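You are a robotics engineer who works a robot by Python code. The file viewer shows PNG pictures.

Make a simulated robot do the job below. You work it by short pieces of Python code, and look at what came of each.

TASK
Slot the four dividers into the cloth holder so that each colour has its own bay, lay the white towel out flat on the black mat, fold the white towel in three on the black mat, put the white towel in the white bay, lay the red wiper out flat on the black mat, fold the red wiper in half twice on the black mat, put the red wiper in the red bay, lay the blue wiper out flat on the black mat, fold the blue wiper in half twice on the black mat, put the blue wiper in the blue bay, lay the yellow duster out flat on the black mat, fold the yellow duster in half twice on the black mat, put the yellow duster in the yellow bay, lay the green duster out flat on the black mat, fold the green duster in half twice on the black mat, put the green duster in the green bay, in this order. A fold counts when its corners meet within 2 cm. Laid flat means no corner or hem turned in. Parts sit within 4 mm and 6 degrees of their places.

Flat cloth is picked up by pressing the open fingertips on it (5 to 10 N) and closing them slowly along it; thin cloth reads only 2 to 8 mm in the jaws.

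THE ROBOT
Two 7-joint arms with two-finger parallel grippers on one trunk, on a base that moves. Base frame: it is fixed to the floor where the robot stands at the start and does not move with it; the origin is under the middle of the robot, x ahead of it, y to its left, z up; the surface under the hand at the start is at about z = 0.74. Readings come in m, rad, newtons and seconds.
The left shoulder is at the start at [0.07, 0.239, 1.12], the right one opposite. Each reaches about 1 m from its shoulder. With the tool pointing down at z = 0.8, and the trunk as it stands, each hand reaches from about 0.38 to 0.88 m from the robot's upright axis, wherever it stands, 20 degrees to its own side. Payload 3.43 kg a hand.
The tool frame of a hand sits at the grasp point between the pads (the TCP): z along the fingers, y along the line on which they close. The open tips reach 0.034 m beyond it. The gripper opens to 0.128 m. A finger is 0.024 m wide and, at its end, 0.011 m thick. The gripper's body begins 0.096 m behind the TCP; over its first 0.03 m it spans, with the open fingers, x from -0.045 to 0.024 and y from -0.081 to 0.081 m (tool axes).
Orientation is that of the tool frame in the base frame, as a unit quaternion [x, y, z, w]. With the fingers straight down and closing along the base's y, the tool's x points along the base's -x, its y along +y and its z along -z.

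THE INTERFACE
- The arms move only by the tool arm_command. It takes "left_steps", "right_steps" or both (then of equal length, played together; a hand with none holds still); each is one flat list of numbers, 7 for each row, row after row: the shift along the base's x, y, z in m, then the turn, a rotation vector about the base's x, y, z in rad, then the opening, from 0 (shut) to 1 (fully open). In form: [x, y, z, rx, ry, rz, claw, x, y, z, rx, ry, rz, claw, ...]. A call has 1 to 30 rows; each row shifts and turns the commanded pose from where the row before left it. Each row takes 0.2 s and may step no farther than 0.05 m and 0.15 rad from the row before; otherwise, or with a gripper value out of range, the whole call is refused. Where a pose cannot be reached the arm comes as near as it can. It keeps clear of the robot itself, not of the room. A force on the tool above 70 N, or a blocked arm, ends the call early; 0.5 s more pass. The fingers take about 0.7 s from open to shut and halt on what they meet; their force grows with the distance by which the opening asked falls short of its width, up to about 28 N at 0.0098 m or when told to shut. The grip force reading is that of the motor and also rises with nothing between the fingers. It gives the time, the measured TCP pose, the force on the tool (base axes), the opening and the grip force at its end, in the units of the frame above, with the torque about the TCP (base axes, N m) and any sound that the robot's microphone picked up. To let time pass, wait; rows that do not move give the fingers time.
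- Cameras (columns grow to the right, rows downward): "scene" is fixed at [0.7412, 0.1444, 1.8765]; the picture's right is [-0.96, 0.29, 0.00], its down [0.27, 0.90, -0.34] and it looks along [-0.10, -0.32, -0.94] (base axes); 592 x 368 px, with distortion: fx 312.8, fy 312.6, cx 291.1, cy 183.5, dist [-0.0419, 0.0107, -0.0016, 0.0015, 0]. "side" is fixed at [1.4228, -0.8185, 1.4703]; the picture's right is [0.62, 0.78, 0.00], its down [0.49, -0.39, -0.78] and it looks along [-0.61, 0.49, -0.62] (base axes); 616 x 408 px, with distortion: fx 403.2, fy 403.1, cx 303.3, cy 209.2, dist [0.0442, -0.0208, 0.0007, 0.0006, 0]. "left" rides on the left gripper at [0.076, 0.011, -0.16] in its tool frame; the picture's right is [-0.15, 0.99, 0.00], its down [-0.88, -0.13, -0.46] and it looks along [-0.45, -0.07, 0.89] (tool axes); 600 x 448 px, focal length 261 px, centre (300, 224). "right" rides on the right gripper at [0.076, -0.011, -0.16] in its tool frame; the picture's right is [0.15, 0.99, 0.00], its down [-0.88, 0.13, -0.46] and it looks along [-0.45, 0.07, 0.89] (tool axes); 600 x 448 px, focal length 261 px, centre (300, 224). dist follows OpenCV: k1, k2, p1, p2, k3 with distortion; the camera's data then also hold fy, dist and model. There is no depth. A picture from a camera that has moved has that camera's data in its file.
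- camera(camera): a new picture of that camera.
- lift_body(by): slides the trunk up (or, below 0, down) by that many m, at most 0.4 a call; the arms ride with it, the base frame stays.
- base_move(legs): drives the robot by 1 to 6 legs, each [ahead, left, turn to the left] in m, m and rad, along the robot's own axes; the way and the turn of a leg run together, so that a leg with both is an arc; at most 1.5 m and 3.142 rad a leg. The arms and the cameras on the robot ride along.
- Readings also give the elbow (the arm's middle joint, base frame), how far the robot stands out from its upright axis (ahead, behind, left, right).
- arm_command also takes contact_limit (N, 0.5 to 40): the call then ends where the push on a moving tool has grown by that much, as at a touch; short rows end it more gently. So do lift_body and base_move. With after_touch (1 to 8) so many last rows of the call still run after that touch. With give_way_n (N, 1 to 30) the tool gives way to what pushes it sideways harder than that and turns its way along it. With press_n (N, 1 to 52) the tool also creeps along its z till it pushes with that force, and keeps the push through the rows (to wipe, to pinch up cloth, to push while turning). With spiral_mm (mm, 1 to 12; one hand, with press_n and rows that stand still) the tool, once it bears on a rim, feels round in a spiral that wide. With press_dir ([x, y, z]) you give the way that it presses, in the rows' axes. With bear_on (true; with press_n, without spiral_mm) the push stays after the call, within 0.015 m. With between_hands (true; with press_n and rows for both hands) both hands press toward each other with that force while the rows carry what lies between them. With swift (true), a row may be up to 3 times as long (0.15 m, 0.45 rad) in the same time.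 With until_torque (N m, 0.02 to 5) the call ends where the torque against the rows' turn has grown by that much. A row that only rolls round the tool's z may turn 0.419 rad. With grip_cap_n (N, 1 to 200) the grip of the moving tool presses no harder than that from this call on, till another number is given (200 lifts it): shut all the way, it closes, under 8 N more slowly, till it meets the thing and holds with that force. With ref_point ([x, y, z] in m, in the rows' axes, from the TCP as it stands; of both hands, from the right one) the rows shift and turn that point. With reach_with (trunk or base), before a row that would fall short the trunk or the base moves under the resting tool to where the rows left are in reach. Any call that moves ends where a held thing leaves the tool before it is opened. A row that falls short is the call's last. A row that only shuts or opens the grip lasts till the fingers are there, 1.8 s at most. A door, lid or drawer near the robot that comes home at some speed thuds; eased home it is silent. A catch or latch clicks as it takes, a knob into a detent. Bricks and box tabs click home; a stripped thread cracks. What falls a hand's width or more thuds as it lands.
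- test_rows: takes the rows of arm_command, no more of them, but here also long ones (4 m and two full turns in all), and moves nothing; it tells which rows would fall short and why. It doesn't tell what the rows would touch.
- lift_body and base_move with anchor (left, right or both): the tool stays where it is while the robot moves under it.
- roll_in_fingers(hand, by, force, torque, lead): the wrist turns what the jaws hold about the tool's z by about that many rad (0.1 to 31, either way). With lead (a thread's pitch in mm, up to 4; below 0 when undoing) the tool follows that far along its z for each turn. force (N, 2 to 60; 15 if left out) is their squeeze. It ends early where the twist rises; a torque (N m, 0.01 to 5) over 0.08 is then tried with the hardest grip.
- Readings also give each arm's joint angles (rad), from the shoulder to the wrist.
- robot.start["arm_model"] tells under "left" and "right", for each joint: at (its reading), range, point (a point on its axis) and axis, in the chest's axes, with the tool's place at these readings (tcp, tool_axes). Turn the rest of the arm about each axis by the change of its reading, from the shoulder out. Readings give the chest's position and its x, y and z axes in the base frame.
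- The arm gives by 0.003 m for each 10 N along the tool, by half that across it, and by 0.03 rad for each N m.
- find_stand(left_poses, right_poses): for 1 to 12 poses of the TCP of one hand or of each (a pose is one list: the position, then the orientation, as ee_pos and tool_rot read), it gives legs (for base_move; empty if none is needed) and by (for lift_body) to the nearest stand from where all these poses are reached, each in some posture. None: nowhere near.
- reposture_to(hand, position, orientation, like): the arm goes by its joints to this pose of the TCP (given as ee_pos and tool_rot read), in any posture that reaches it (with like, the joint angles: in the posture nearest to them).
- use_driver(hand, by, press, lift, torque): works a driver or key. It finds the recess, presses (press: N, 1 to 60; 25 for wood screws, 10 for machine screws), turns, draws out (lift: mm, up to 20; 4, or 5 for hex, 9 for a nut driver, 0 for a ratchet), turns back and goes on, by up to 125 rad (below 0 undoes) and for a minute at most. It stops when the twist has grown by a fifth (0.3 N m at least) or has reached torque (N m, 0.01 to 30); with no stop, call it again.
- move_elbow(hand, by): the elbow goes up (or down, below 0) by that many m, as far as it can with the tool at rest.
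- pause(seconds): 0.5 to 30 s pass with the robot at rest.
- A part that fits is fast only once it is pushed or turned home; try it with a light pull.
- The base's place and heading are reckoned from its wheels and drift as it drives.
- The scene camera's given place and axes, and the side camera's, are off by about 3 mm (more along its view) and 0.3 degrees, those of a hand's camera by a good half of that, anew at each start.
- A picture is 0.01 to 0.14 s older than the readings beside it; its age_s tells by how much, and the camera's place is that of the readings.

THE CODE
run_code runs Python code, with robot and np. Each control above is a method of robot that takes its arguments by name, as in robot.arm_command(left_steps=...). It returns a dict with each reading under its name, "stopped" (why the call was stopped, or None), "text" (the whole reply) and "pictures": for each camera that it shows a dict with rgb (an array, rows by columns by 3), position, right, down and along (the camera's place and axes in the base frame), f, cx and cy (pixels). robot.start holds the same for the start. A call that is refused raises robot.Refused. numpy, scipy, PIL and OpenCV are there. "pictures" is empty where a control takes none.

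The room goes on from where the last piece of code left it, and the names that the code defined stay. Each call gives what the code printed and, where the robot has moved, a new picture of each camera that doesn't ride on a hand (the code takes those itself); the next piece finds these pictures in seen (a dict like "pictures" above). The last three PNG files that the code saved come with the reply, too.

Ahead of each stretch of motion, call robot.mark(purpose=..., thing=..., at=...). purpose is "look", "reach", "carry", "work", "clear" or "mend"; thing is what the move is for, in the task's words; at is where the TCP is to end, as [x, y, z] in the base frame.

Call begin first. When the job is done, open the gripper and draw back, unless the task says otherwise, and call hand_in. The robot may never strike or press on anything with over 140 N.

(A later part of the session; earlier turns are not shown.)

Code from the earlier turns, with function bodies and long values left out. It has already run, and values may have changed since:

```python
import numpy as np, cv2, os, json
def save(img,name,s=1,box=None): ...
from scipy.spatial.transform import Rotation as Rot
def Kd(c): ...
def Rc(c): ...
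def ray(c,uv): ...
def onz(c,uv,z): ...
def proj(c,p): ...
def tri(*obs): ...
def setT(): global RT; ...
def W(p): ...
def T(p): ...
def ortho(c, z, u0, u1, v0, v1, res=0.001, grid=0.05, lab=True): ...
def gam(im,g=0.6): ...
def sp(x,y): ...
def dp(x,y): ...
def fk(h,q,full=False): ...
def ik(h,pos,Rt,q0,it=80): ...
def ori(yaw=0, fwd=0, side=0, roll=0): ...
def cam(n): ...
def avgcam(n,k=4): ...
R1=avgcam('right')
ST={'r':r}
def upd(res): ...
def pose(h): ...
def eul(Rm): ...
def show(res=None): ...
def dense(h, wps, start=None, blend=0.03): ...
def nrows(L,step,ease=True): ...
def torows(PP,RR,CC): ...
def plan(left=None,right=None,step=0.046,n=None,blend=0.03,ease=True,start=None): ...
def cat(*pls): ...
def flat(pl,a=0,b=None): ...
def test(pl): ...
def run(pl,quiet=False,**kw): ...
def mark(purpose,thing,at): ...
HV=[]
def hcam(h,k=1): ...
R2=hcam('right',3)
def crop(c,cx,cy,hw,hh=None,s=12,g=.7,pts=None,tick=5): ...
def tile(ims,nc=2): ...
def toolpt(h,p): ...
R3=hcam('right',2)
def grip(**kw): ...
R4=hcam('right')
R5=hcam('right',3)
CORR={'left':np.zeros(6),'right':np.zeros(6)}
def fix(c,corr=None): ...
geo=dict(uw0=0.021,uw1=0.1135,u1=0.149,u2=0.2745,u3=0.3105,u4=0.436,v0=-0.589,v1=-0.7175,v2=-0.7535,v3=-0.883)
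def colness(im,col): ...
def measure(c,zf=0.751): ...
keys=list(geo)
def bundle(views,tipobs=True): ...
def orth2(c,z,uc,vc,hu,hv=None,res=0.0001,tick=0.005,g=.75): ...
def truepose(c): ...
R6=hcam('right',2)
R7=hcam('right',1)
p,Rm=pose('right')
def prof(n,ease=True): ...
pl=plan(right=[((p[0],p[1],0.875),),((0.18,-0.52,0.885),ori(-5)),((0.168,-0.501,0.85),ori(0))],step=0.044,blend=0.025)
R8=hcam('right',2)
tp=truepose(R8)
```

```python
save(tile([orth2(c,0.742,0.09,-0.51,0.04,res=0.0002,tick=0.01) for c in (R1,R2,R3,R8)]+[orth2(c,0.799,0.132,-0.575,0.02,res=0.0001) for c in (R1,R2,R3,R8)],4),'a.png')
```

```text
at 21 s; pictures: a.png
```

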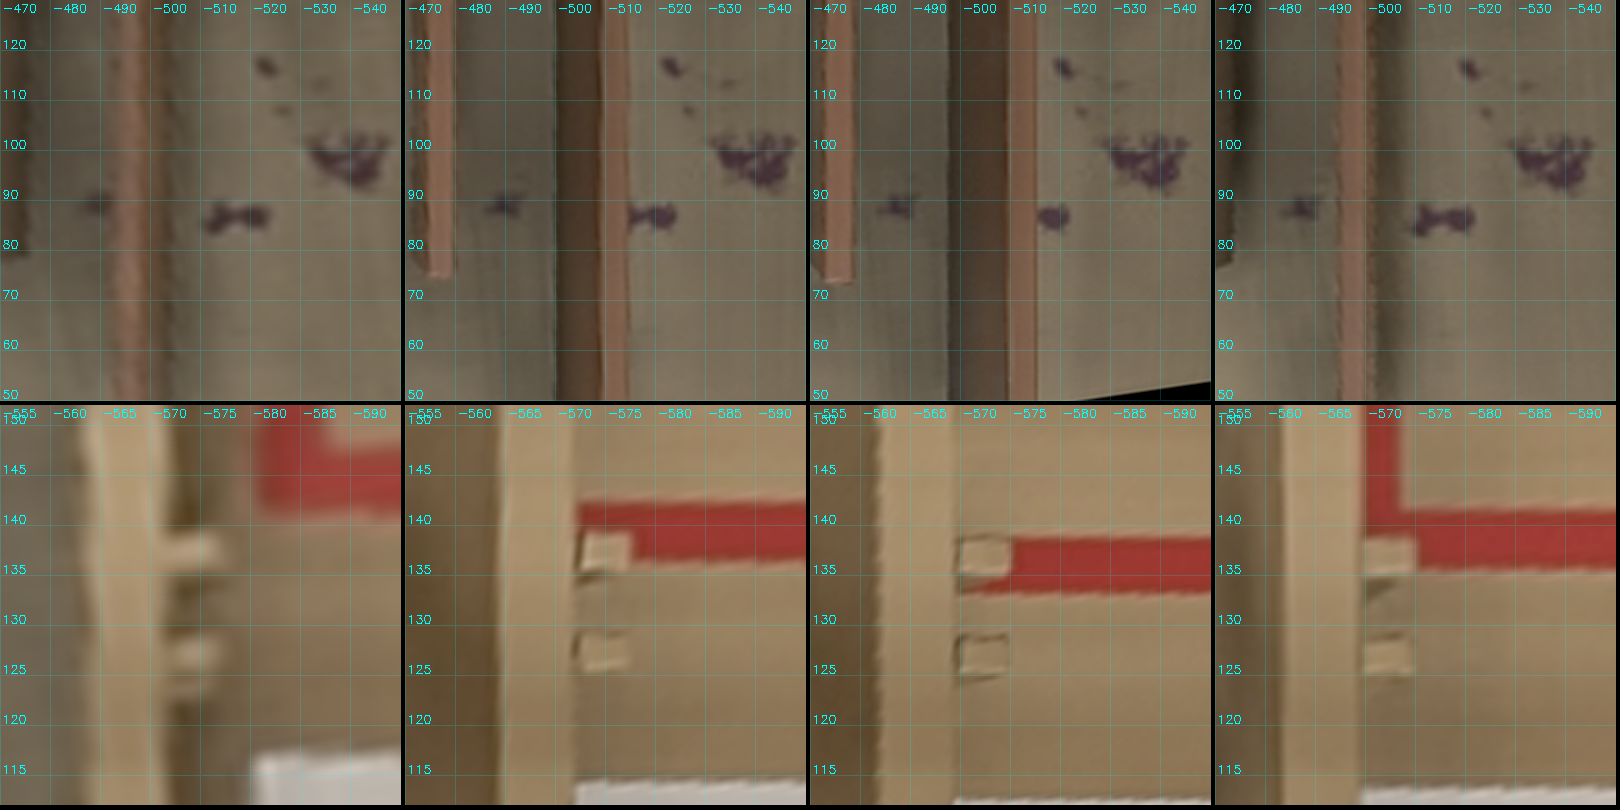

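```python
run(plan(right=[((0.1675,-0.5000,0.802),ori(0.2))],step=0.02),quiet=True)
R9=hcam('right',2)
run(grip(right=0.0))
R10=hcam('right',2)
g3=pose('right')
save(tile([gam(R9['rgb'],.8),gam(R10['rgb'],.8),orth2(R9,0.791,0.19,-0.501,0.03),orth2(R10,0.791,0.19,-0.501,0.03),orth2(R10,0.799,0.132,-0.575,0.03),orth2(R10,0.791,0.08,-0.49,0.03)],3),'a.png')
```

```text
t 22.3 stopped None
left [ 0.3063 -0.0284  1.0257] ZYX [0.43 0.11 0.03] F [ 0.8 -0.2  0. ] M [-0.01  0.03  0.04] open 0.128 gf 0.0 q [ 1.61  0.62 -1.24  1.69  1.64 -1.92  1.08]
right [ 0.1697 -0.5009  0.8027] ZYX [ 0.21  0.24 -0.41] F [-0.4 -3.2  0.6] M [-0.14 -0.    0.02] open 0.0038 gf 28.3 q [ 1.35  0.98 -1.54  2.2  -1.77  1.52 -1.91]
  >> right joints allow a turn about the tool's z of: [4.887, -1.047]
at 22 s; pictures: scene, side, a.png
```

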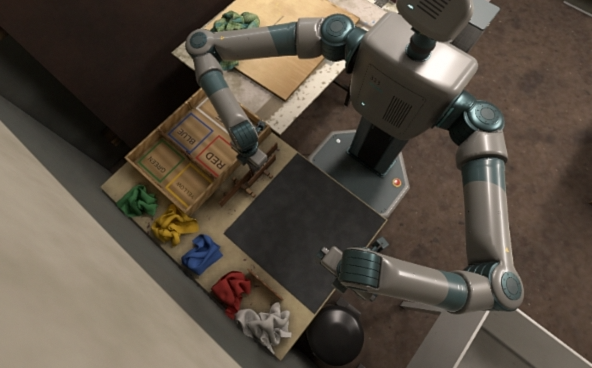

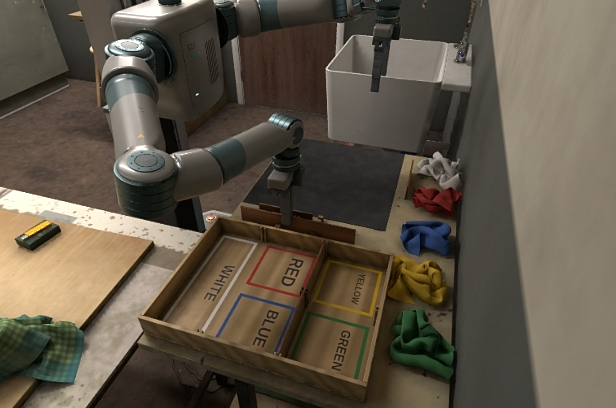

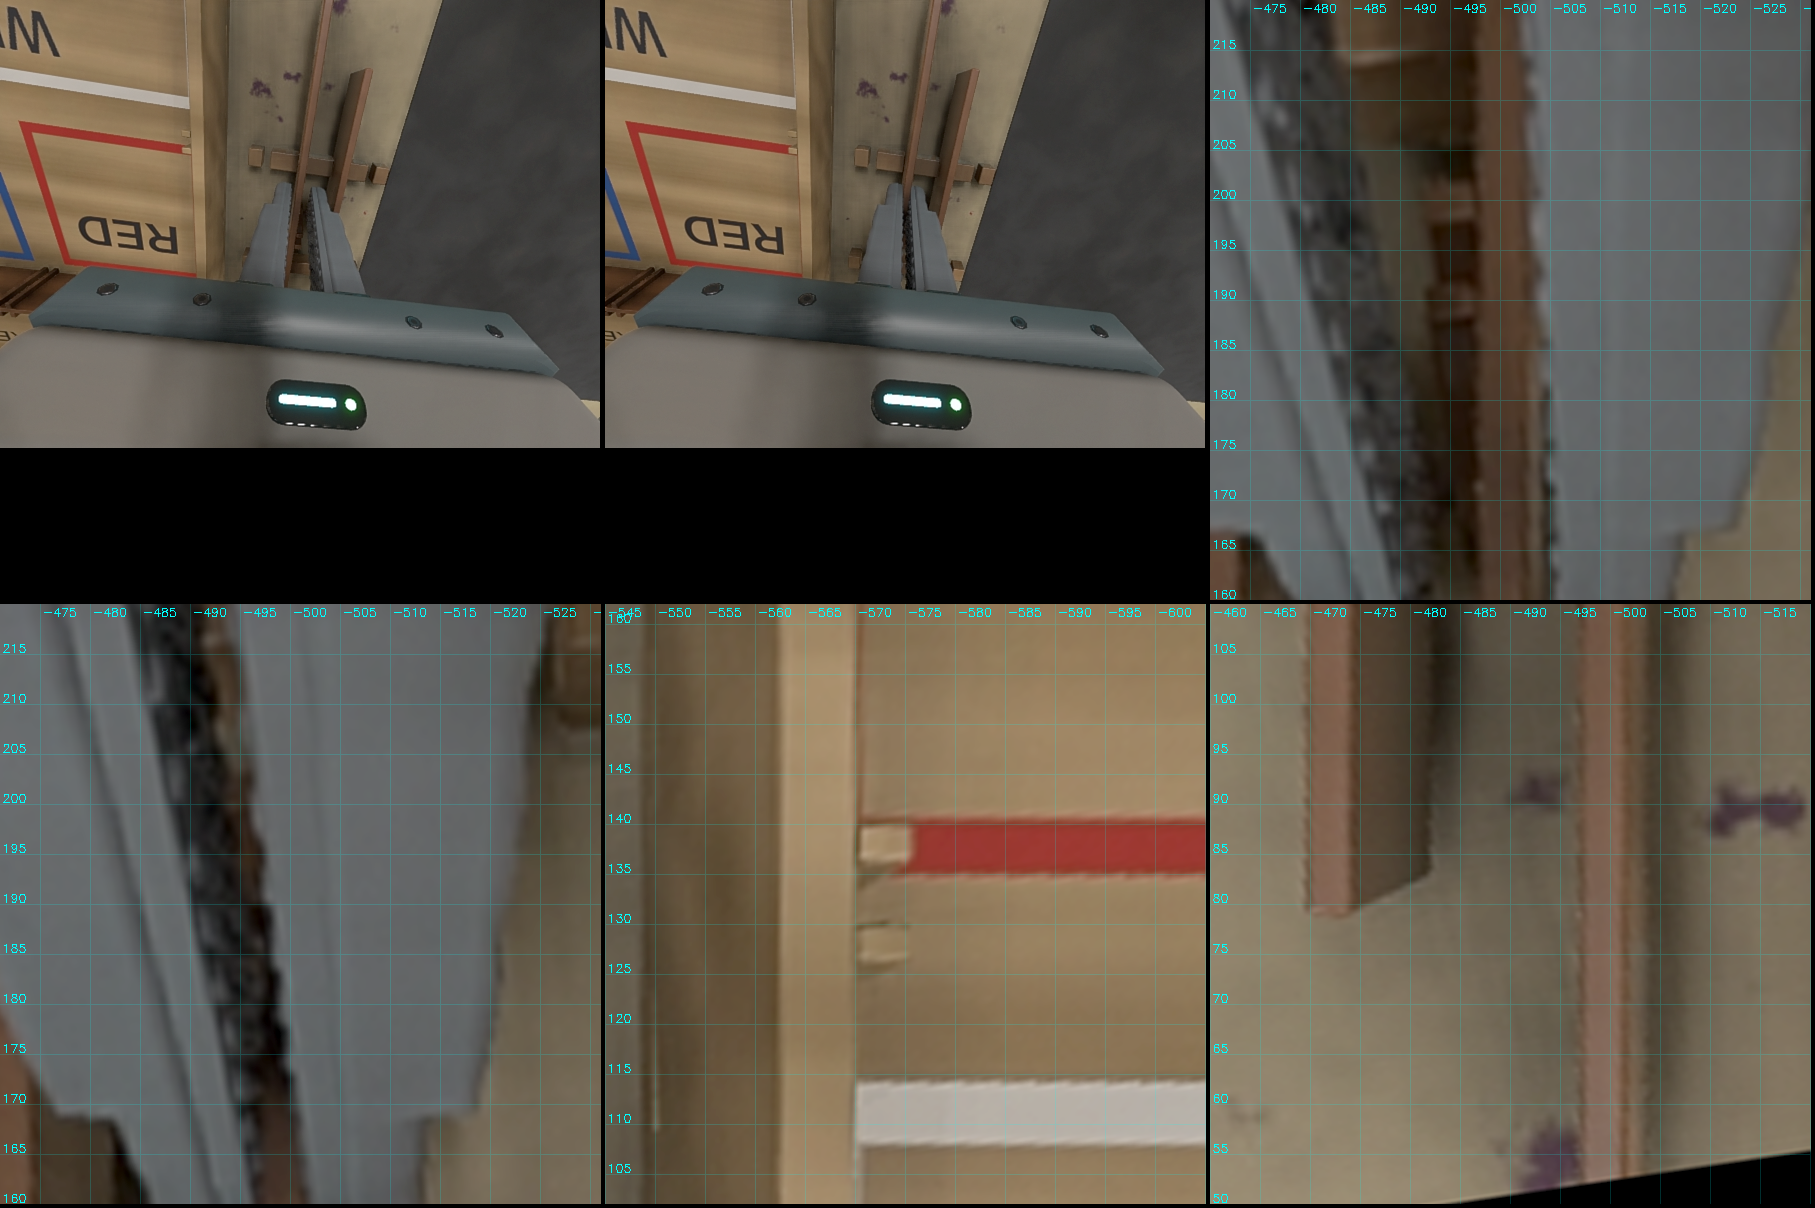

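```python
print(R9['tool'][0])
mark('carry','divider',(0.132,-0.707,0.81))
p,Rm=pose('right')
pl=cat(plan(right=[((p[0],p[1]-0.0005,0.835),)],step=0.02,ease=False),plan(right=[((p[0],p[1]-0.0005,0.895),),((0.135,-0.69,0.90),ori(-88)),((0.1321,-0.7071,0.868),ori(-90))],start={'right':(np.array([p[0],p[1]-0.0005,0.835]),Rm)},step=0.044,blend=0.025))
run(pl)
R11=hcam('right',2); tp=truepose(R11)
def resid(c):
    ob=measure(c,0.750); p_=T(onz(fix(c),np.array([o[1] for o in ob]),0.750)); d={}
    for o,q in zip(ob,p_): d.setdefault(o[0],[]).append(round(1000*(q[0 if o[0][0]=='u' else 1]-geo[o[0]]),1))
    for k,v in d.items(): print(k,[float(x) for x in v])
resid(R11)
D=cam('side')
save(tile([crop(D,263,232,30,s=10),crop(D,200,330,30,s=10),gam(R11['rgb'],.8),orth2(tp[2],tp[0][2]-0.011,0.132,-0.63,0.03)],2),'a.png')
```

```text
[ 0.1686 -0.4994  0.8018]
t 26.4 stopped None
left [ 0.3063 -0.0287  1.0258] ZYX [0.57 0.11 0.03] F [ 0.1 -0.1  0. ] M [0.03 0.01 0.02] open 0.128 gf 0.1 q [ 1.61  0.62 -1.24  1.68  1.64 -1.92  1.08]
right [ 0.1306 -0.7072  0.8679] ZYX [-90.27  -0.19   0.37] F [-0.8 -0.5 -0.6] M [ 0.04  0.02 -0.02] open 0.0038 gf 28.3 q [ 1.41  1.46 -1.45  2.14 -1.62  1.54 -0.88]
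  >> right joints allow a turn about the tool's z of: [3.84, -2.094]
n 85 seen pose [ 0.1299 -0.7062  0.8678] [-90.31  -0.17   0.26] delta mm [-0.68  0.98 -0.1 ] deg [ 0.03  0.11 -0.04]
u1 [0.9, 0.9, 0.8, 0.8, 0.8, 0.8, 0.8, 0.8, 0.8, 0.8]
u2 [1.2, 1.1, 1.1, 1.2, 1.2, 1.2, 1.2, 1.2, 1.1, 1.1, 1.2, 1.2, 1.3, 1.2]
v0 [-1.0, -1.2, -1.2, -1.1, -1.1, -1.1, -1.2, -1.1, -1.0, -0.9, -0.8, -0.8, -0.8, -0.8]
v1 [-1.0, -1.0, -1.1, -1.0, -0.9, -1.0, -1.0, -1.0, -1.0, -1.0, -1.0, -0.9, -0.9, -1.0, -1.0, -0.9, -0.9, -0.9]
v2 [-1.1, -1.1, -1.1, -1.0, -1.0, -1.1, -1.1, -1.0, -1.1, -1.1, -1.1, -1.1, -1.2, -1.1, -1.2, -1.1]
u4 [1.6, 1.6, 1.6, 1.6, 1.6, 1.8, 1.8]
uw1 [0.8, 0.8, 0.8, 0.8, 0.8, -0.9]
at 26 s; pictures: scene, side, a.png
```

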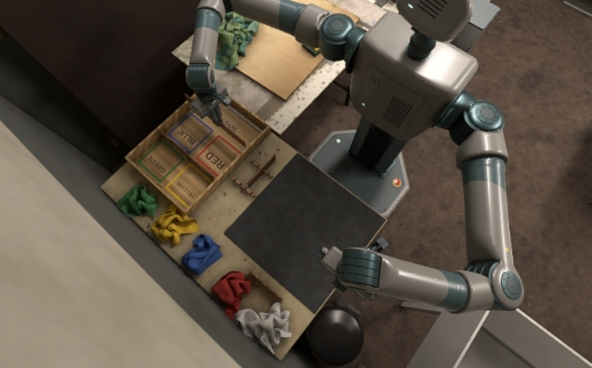

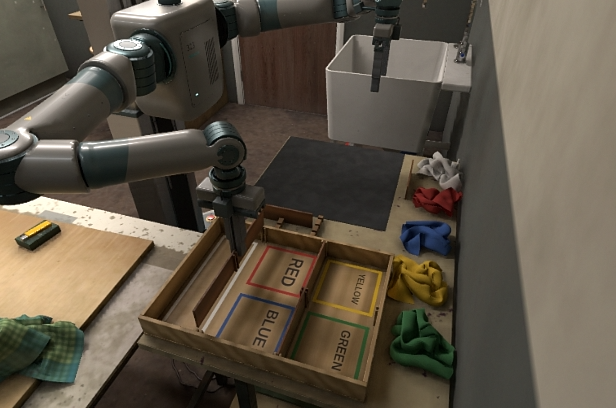

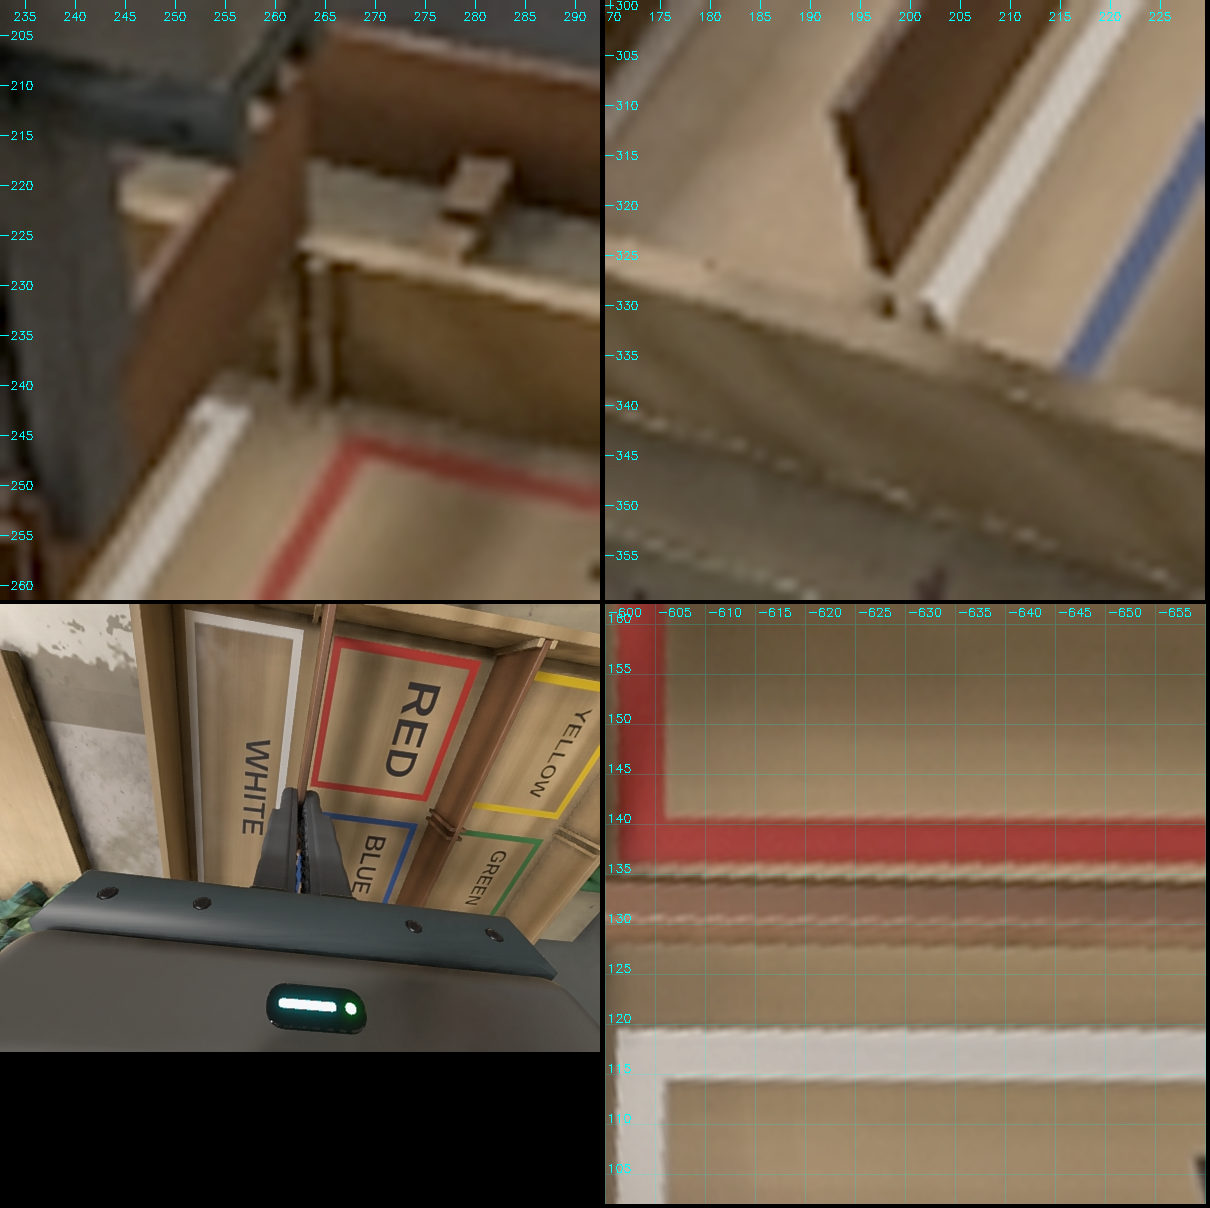

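```python
save(tile([crop(c,315,100,40,100,s=6,tick=10) for c in (R6,R11,R10)],3),'a.png')
save(tile([orth2(tp[2],tp[0][2]-0.011,0.132,-0.65,0.015,0.07),orth2(truepose(R6)[2],0.8557,0.2946,-0.65,0.015,0.07)],1),'b.png')
```

```text
n 112 seen pose [ 0.2952 -0.7061  0.8662] [-90.11   0.11   0.06] delta mm [0.34 0.08 0.58] deg [-0.04 -0.01  0.01]
at 26 s; pictures: a.png, b.png
```

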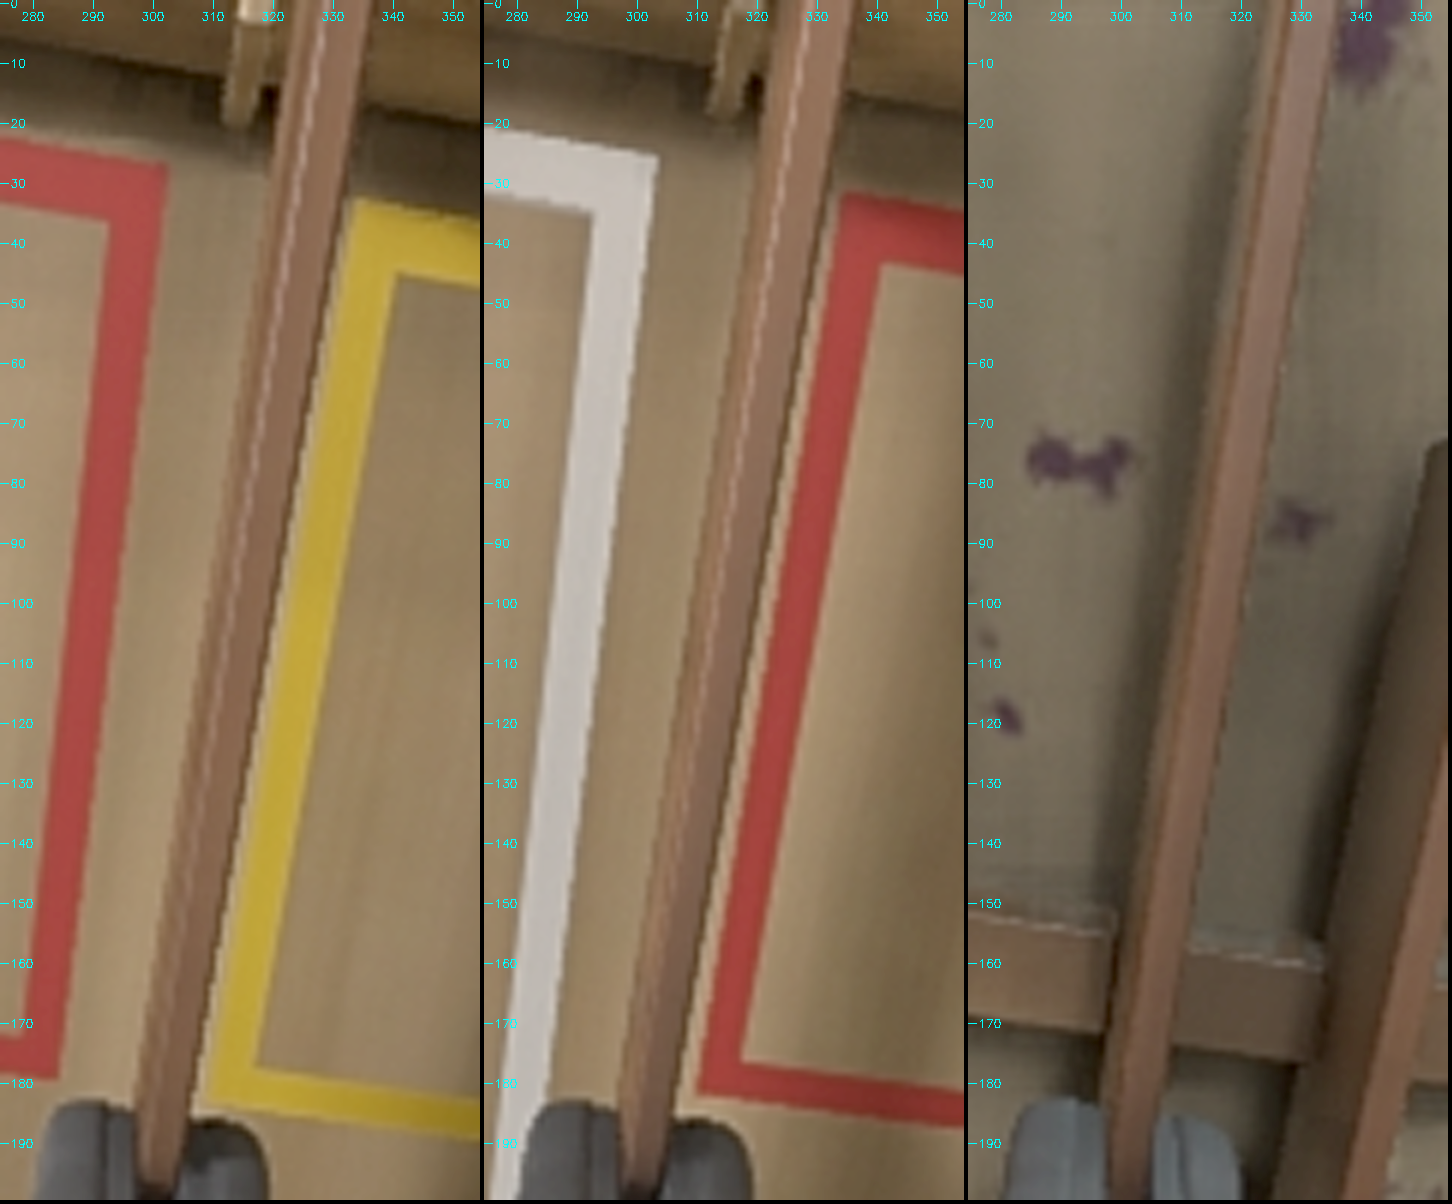

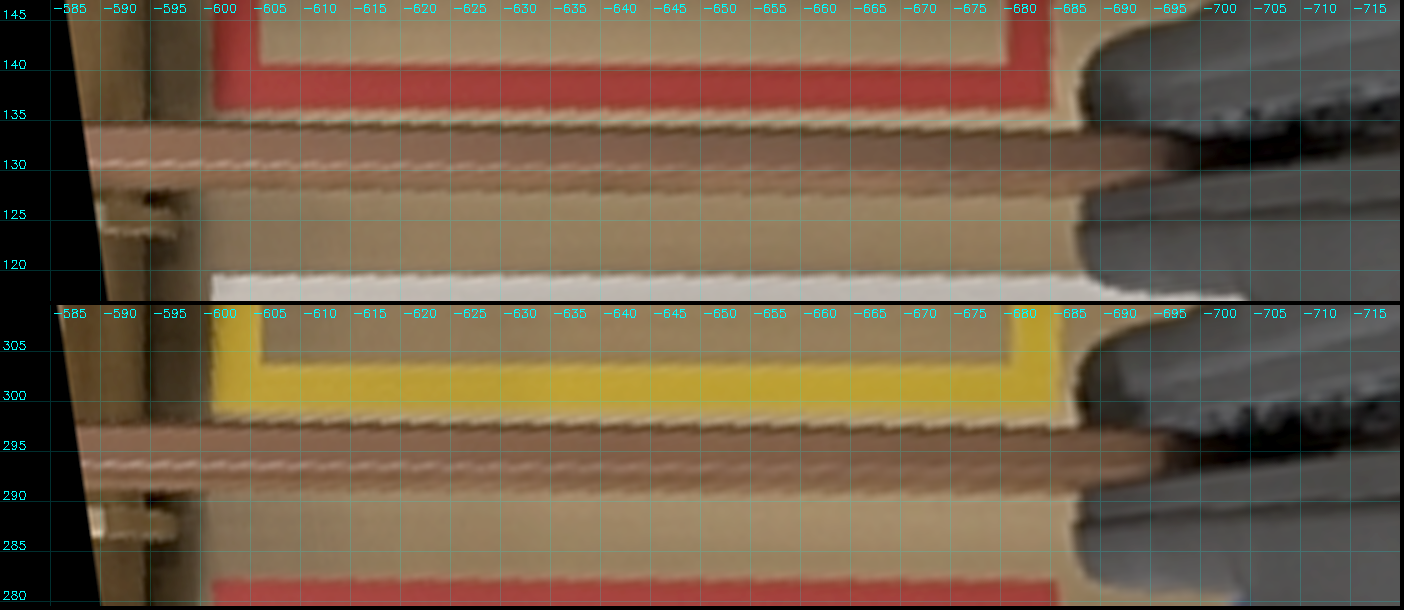

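```python
MOUNT={}
for h in ('left','right'):
    c=robot.start['pictures'][h]; Rw=Rot.from_quat(robot.start[h+'_tool_rot']).as_matrix(); pw=np.array(robot.start[h+'_ee_pos'])
    print(h,(np.array(c['position'])-pw)@Rw,'\n',Rc(c)@Rw)
for h,c,tl in (('right',R1,R1['tool']),('right',R5,R5['tool']),('right',R6,R6['tool']),('right',R11,R11['tool']),('right',R8,R8['tool']),('right',R2,R2['tool'])):
    Rw=RT@tl[1]; print((np.array(c['position'])-W(tl[0]))@Rw, (Rc(c)@Rw)[2],(Rc(c)@Rw)[0])
```

```text
left [ 0.0767  0.0122 -0.1589] 
 [[-0.15    0.9887 -0.001 ]
 [-0.8798 -0.1339 -0.4562]
 [-0.4511 -0.0675  0.8899]]
right [ 0.0768 -0.0105 -0.1596] 
 [[ 0.1438  0.9896  0.0016]
 [-0.881   0.1288 -0.4553]
 [-0.4508  0.0641  0.8903]]
[ 0.0755 -0.0109 -0.1597] [-0.4496  0.0643  0.8909] [0.1448 0.9895 0.0017]
[ 0.076  -0.0119 -0.1607] [-0.4499  0.069   0.8904] [ 0.1492  0.9888 -0.0013]
[ 0.0762 -0.0121 -0.1601] [-0.4501  0.0665  0.8905] [0.1466 0.9892 0.0003]
[ 0.0763 -0.0106 -0.159 ] [-0.4522  0.0685  0.8893] [ 0.1462  0.9892 -0.0018]
[ 0.0751 -0.0086 -0.1605] [-0.4505  0.0647  0.8904] [0.146  0.9893 0.002 ]
[ 0.0756 -0.0119 -0.1596] [-0.4506  0.0666  0.8902] [ 0.146   0.9893 -0.0001]
at 26 s; pictures: none, as the robot has not moved
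```

```python
def mount(h):
    s=1 if h=='right' else -1
    al=np.array([-0.4500,0.0664*s,0.8905]); al/=np.linalg.norm(al); rt=np.cross(al,[0,0,1.]); rt/=np.linalg.norm(rt)
    if rt[1]<0: rt=-rt
    return np.array([0.076,-0.0112*s,-0.16]),np.array([rt,np.cross(al,rt),al])
def toolfrom(c):
    t,M=mount(c['h']); Rw=Rc(c).T@M; return T(np.array(c['position'])-Rw@t),RT.T@Rw
for c in HV: c['tool']=toolfrom(c)
def hcam(h,k=1):
    c=avgcam(h,k) if k>1 else cam(h); c=dict(c); c['h']=h; c['tool']=toolfrom(c); c['open']=ST['r'][h+'_opening']; HV.append(c); return c
print(mount('right'))
xb=bundle([R1,R2,R5,R6,R7,R11]); CORR['right']=xb[:6]; geo.update(zip(keys,xb[6:16]))
print('slot far u',(geo['u2']+geo['u3'])/2,'slot near',(geo['uw1']+geo['u1'])/2,'mid v',(geo['v1']+geo['v2'])/2)
for c in (R3,R6,R7,R9,R10,R11): print(c['tool'][0],eul(c['tool'][1])); tp=truepose(c)
```

```text
(array([ 0.076 , -0.0112, -0.16  ]), array([[ 0.146 ,  0.9893, -0.    ],
       [-0.881 ,  0.13  , -0.4549],
       [-0.45  ,  0.0664,  0.8905]]))
[135, 37, 116, 111, 88, 87]
corr [-0.0774  0.088  -0.2346] [-0.2442 -0.1558 -0.251 ] yaw 0.35816755607975304 z 0.7514328947712019
{'uw0': 0.0563, 'uw1': 0.1156, 'u1': 0.1502, 'u2': 0.277, 'u3': 0.3117, 'u4': 0.4385, 'v0': -0.5863, 'v1': -0.7151, 'v2': -0.7507, 'v3': -0.8799}
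rms mm 0.24 mean u,v -0.04 -0.08
rms mm 0.21 mean u,v 0.25 0.56
rms mm 0.13 mean u,v -0.15 -0.09
rms mm 0.32 mean u,v -0.43 0.06
rms mm 0.42 mean u,v 0.73 0.21
rms mm 0.44 mean u,v 0.3 -0.1
slot far u 0.2943678483512554 slot near 0.13289314711475844 mid v -0.7329391867582487
[ 0.1678 -0.4462  0.8005] [ 0.03 -0.15  0.18]
n 7 seen pose [ 0.1683 -0.4462  0.8005] [ 0.04 -0.16  0.19] delta mm [ 0.52 -0.   -0.06] deg [ 0.01 -0.01  0.  ]
[ 0.294  -0.706   0.8657] [-90.08   0.15   0.03]
n 113 seen pose [ 0.2948 -0.7062  0.8648] [-90.44   0.11  -0.02] delta mm [ 0.81 -0.26 -0.95] deg [-0.04  0.05 -0.36]
[ 0.2948 -0.7057  0.8088] [-89.89   0.01  -0.03]
n 95 seen pose [ 0.2945 -0.7062  0.8079] [-90.31   0.07  -0.15] delta mm [-0.26 -0.49 -0.91] deg [ 0.06  0.11 -0.42]
[ 0.168  -0.4991  0.8027] [ 0.14  0.1  -0.28]
n 27 seen pose [ 0.1705 -0.4991  0.8024] [-0.07  0.03 -0.24] delta mm [ 2.5  -0.08 -0.36] deg [ 0.04 -0.07 -0.21]
[ 0.1705 -0.4999  0.8014] [ 0.14  0.17 -0.28]
n 27 seen pose [ 0.1707 -0.5004  0.8017] [-0.12  0.11 -0.34] delta mm [ 0.26 -0.54  0.27] deg [-0.05 -0.06 -0.25]
[ 0.1316 -0.7073  0.8671] [-90.26  -0.34   0.49]
n 87 seen pose [ 0.1321 -0.7067  0.8656] [-90.66  -0.29   0.31] delta mm [ 0.55  0.6  -1.52] deg [ 0.05  0.18 -0.41]
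at 26 s; pictures: none, as the robot has not moved
```

```python
def shift_between(a,b,z,uc,vc,h=0.015):
    A=ortho(fix(a),z,uc-h,uc+h,vc-h,vc+h,0.0001,None).astype(np.float32).mean(2); B=ortho(fix(b),z,uc-h-.006,uc+h+.006,vc-h-.006,vc+h+.006,0.0001,None).astype(np.float32).mean(2)
    m=cv2.matchTemplate(B,A,cv2.TM_CCOEFF_NORMED); _,mx,_,loc=cv2.minMaxLoc(m)
    return np.round([-(loc[1]-60)*0.1,-(loc[0]-60)*0.1,mx],2)
for nm,b in (('R3',R3),('R9',R9),('R10',R10)):
    print(nm,b['tool'][0],'stain',shift_between(R4,b,0.742,0.10,-0.535,0.012),'rib',shift_between(R4,b,0.799,0.131,-0.572,0.008))
print('R4',R4['tool'][0])
```

```text
R3 [ 0.1678 -0.4462  0.8005] stain [-1.1   2.3   0.99] rib [-1.5   2.8   0.97]
R9 [ 0.168  -0.4991  0.8027] stain [-2.8   1.5   0.99] rib [-2.8   1.9   0.91]
R10 [ 0.1705 -0.4999  0.8014] stain [-0.3   1.7   0.99] rib [-0.6   2.3   0.92]
R4 [ 0.1683 -0.4469  0.8023]
at 26 s; pictures: none, as the robot has not moved
```

```python
def rel(d=(0,0,0),w=(0,0,0),o=0.): return [float(x) for x in [*(RT@np.array(d)),*(RT@np.radians(w)),o/0.128]]
run({'right':[rel((0.0002,-0.002,-0.003),(0.35,-0.3,0.35))]+[rel((0,0,-0.005))]*13},contact_limit=8)
R12=hcam('right',1); tp=truepose(R12)
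save(gam(R12['rgb'],.8),'r.png',2)
```

```text
t 29.8 stopped stopped in row 14 (right hand): the force on the tool changed by as much as was asked; the commanded pose now lies on the row's line, as far along as the tool got
left [ 0.3063 -0.0287  1.0257] ZYX [0.54 0.08 0.14] F [-0.1 -0.7 -0.8] M [ 0.01 -0.03  0.04] open 0.128 gf 0.1 q [ 1.61  0.62 -1.24  1.68  1.64 -1.92  1.08]
right [ 0.1314 -0.7089  0.8095] ZYX [-89.76   0.12   0.71] F [-1.9 -0.1  1.7] M [ 0.07  0.06 -0.02] open 0.0038 gf 28.1 q [ 1.3   1.45 -1.5   2.11 -1.71  1.4  -0.9 ]
  >> right joints allow a turn about the tool's z of: [3.84, -2.094]
  >> stopped in row 14 (right hand): the force on the tool changed by as much as was asked; the commanded pose now lies on the row's line, as far along as the tool got
n 58 seen pose [ 0.1328 -0.7087  0.8083] [-90.15   0.02   0.66] delta mm [ 0.69  0.62 -0.77] deg [-0.03  0.09 -0.36]
at 30 s; pictures: scene, side, r.png
```

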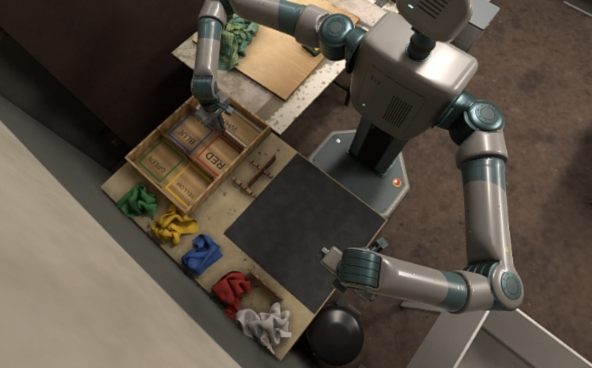

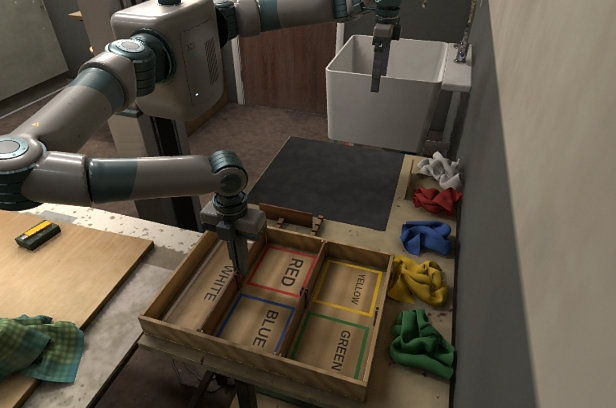

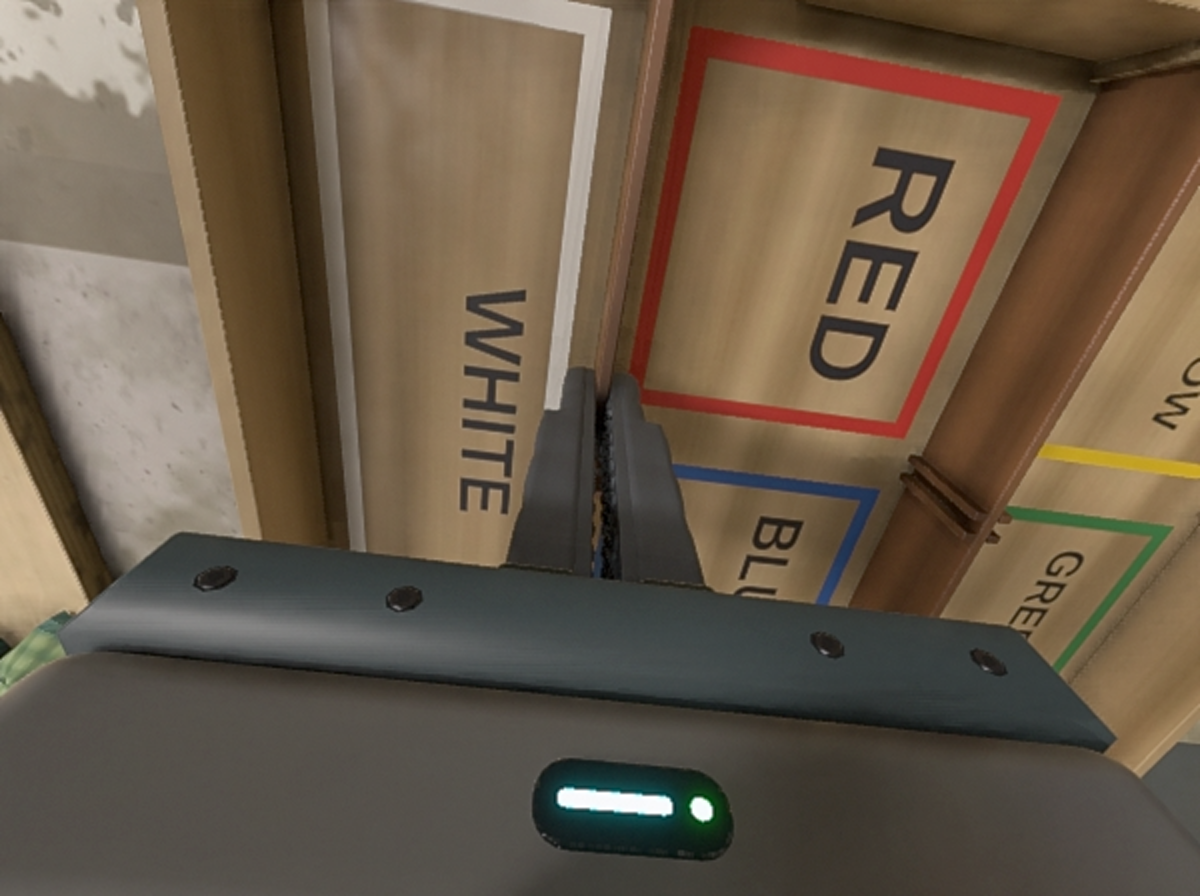

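```python
mark('clear','divider',(0.132,-0.709,0.86))
run(grip(right=0.016),quiet=True)
mark('reach','divider',(0.163,-0.473,0.803))
p,Rm=pose('right')
pl=plan(right=[((p[0],p[1],0.872),),((0.16,-0.49,0.88),ori(-5)),((0.163,-0.4735,0.845),ori(0))],step=0.044,blend=0.025)
run(pl)
R13=hcam('right',2); print(R13['tool'][0])
save(tile([gam(R13['rgb'],.8),orth2(R13,0.791,0.22,-0.473,0.03),orth2(R13,0.791,0.09,-0.473,0.03)],3),'a.png')
```

```text
t 34.2 stopped None
left [ 0.3062 -0.028   1.0258] ZYX [0.43 0.11 0.03] F [ 0.9  0.4 -0.6] M [-0.07  0.01 -0.04] open 0.128 gf 0.1 q [ 1.61  0.62 -1.24  1.68  1.65 -1.92  1.08]
right [ 0.1643 -0.4719  0.8457] ZYX [-0.3   0.22  0.07] F [ 0.2  1.1 -0.6] M [-0.01 -0.02  0.03] open 0.0158 gf 0.0 q [ 1.4   0.92 -1.47  2.24 -1.67  1.61 -1.82]
  >> right joints allow a turn about the tool's z of: [4.887, -1.047]
[ 0.1654 -0.4719  0.8452]
at 34 s; pictures: scene, side, a.png
```

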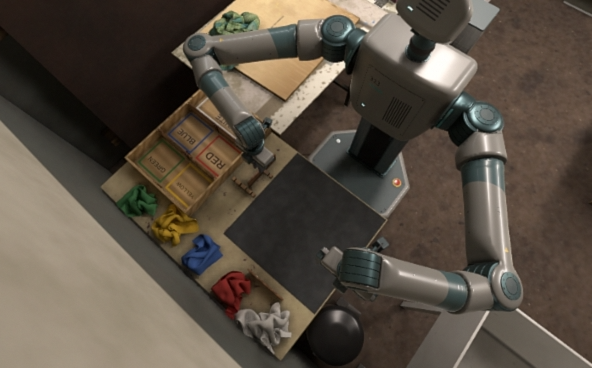

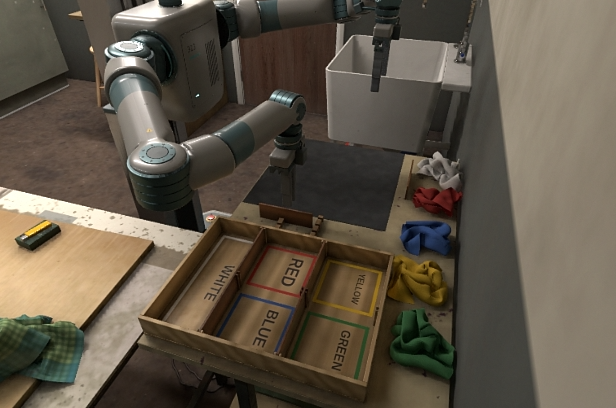

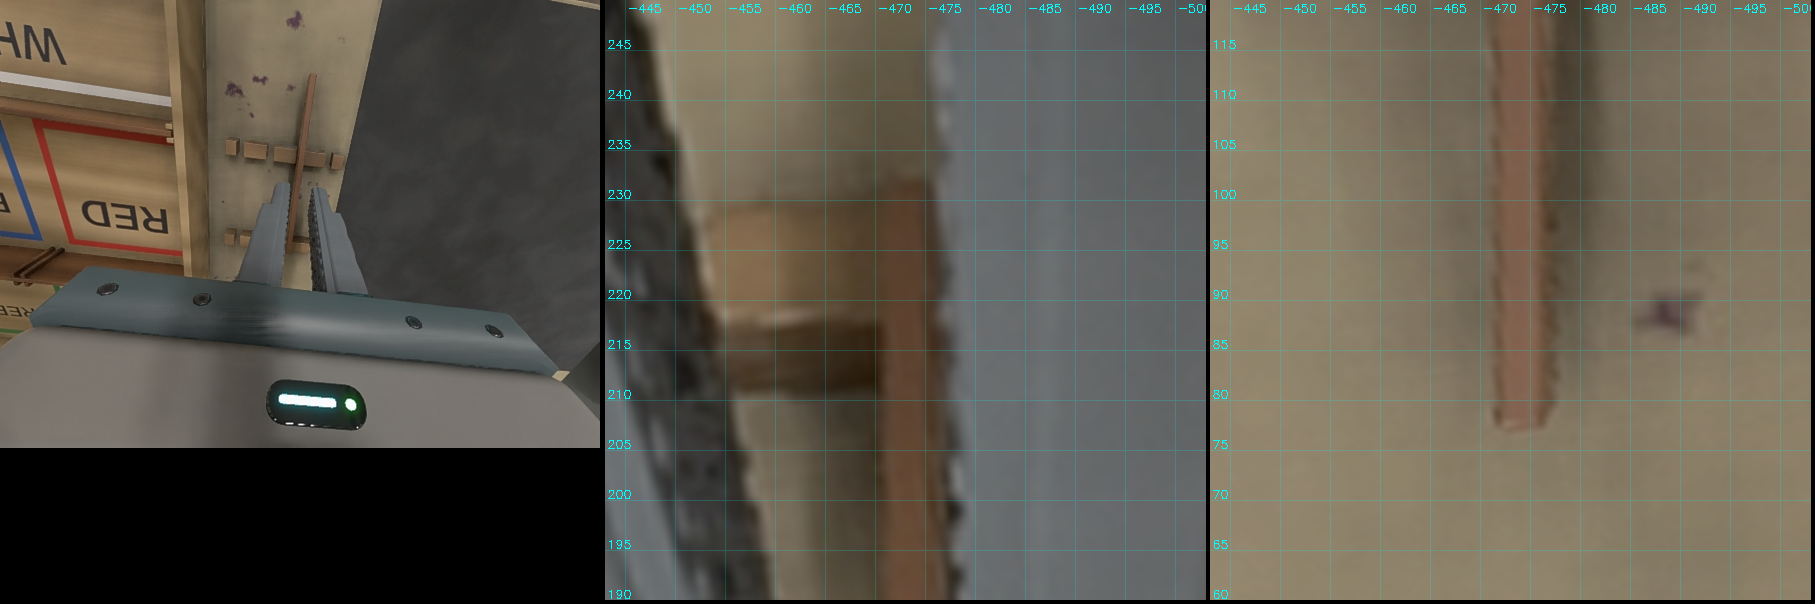

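```python
run({'right':[rel((0,-0.0008,-0.012),(0,0,0.15),0.016),rel((0,-0.0008,-0.018),(0,0,0.15),0.016),rel((0,0,-0.013),o=0.016),rel(o=0)]})
mark('carry','divider',(0.224,-0.7335,0.81))
p,Rm=pose('right')
pl=cat(plan(right=[((p[0],p[1],0.835),)],step=0.02,ease=False),plan(right=[((p[0],p[1],0.89),),((0.222,-0.72,0.893),ori(0)),((0.2238,-0.7335,0.868),ori(0))],start={'right':(np.array([p[0],p[1],0.835]),Rm)},step=0.044,blend=0.025))
run(pl)
R14=hcam('right',2); tp=truepose(R14)
save(gam(R14['rgb'],.8),'r.png',2)
save(tile([orth2(tp[2],0.799,0.14,-0.7335,0.02),orth2(tp[2],0.799,0.294,-0.7335,0.02),orth2(tp[2],tp[0][2]-0.011,0.14,-0.7335,0.02),orth2(tp[2],tp[0][2]-0.011,0.19,-0.7335,0.02)],4),'a.png')
```

```text
t 35.6 stopped None
left [ 0.3063 -0.0279  1.0256] ZYX [0.57 0.08 0.14] F [1.1 0.1 0.6] M [-0.02 -0.01  0.01] open 0.128 gf 0.0 q [ 1.61  0.62 -1.24  1.68  1.65 -1.92  1.08]
right [ 0.1655 -0.4734  0.8022] ZYX [ 0.1  -0.03  0.11] F [ 0.2 -0.1  0.8] M [ 0.01 -0.01  0.  ] open 0.0039 gf 28.3 q [ 1.32  0.92 -1.5   2.22 -1.78  1.55 -1.84]
  >> right joints allow a turn about the tool's z of: [4.887, -1.047]
t 38.6 stopped None
left [ 0.3064 -0.0286  1.0257] ZYX [0.57 0.08 0.14] F [-1.4 -0.1 -1.1] M [-0.01 -0.03 -0.01] open 0.128 gf 0.1 q [ 1.61  0.62 -1.24  1.68  1.65 -1.92  1.08]
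right [ 0.2244 -0.735   0.8685] ZYX [ 0.1  -0.07  0.22] F [ 0.5 -0.1 -0.2] M [0.   0.06 0.01] open 0.0039 gf 28.1 q [ 1.39  1.3  -1.39  1.81 -1.62  1.59 -2.62]
  >> right joints allow a turn about the tool's z of: [5.585, -0.349]
n 86 seen pose [ 0.2247 -0.734   0.8675] [-0.22 -0.15 -0.01] delta mm [ 0.61 -0.38 -0.88] deg [-0.16  0.09 -0.4 ]
at 39 s; pictures: scene, side, r.png, a.png
```

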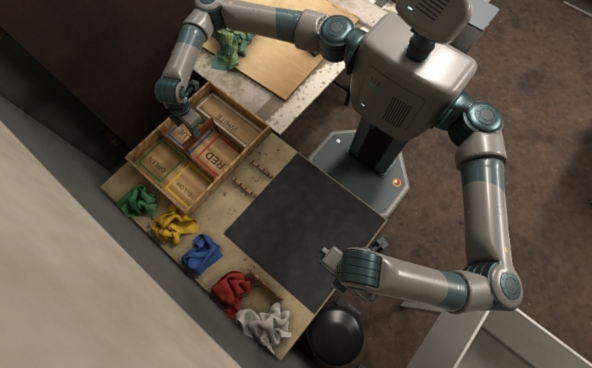

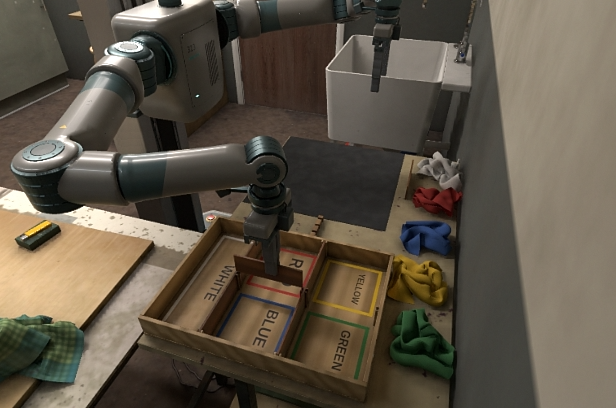

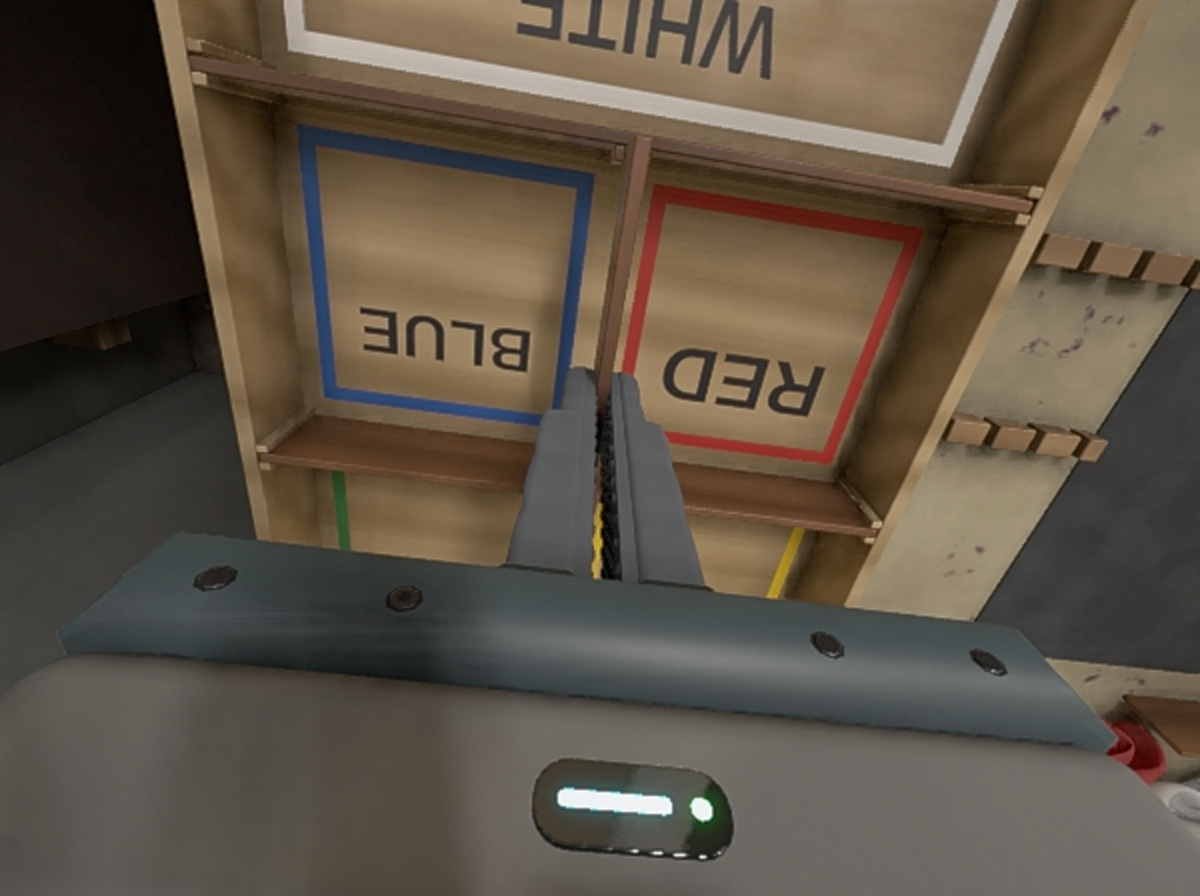

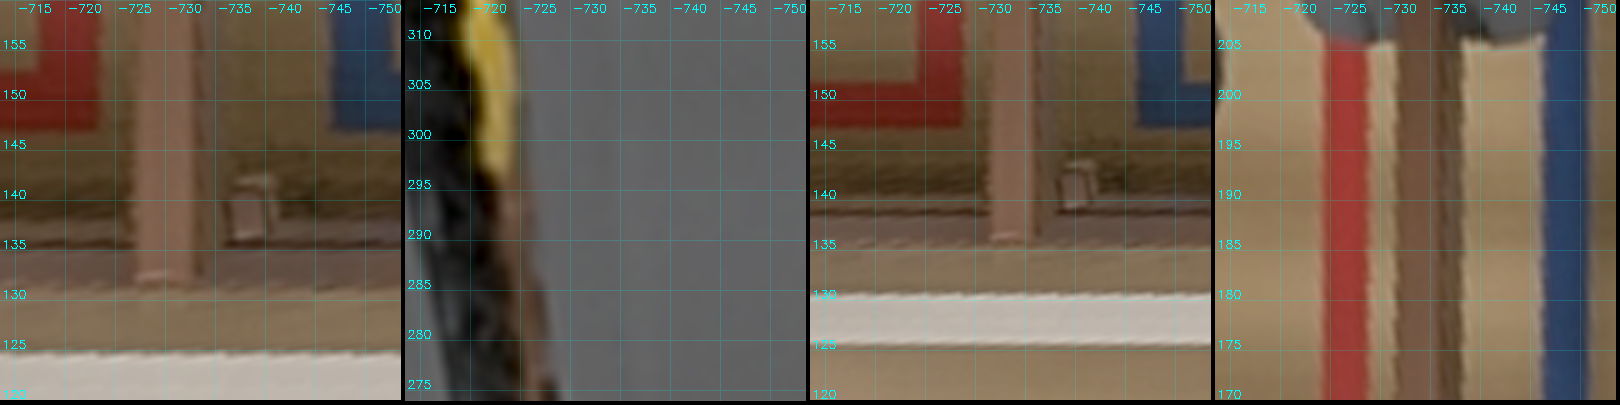

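```python
t12=truepose(R12)[2]; t11=truepose(R11)[2]
save(tile([orth2(tp[2],0.799,0.294,-0.66,0.02),orth2(tp[2],0.799,0.294,-0.80,0.02),orth2(tp[2],0.799,0.294,-0.885,0.02),orth2(tp[2],0.799,0.294,-0.585,0.02),orth2(t12,0.799,0.294,-0.7335,0.02),orth2(t11,0.799,0.294,-0.7335,0.02),orth2(tp[2],0.799,0.132,-0.885,0.02),orth2(tp[2],0.799,0.132,-0.585,0.02)],4),'a.png')
```

```text
n 58 seen pose [ 0.1328 -0.7087  0.8083] [-90.15   0.02   0.66] delta mm [ 0.69  0.62 -0.77] deg [-0.03  0.09 -0.36]
n 87 seen pose [ 0.1321 -0.7067  0.8656] [-90.66  -0.29   0.31] delta mm [ 0.55  0.6  -1.52] deg [ 0.05  0.18 -0.41]
at 39 s; pictures: a.png
```

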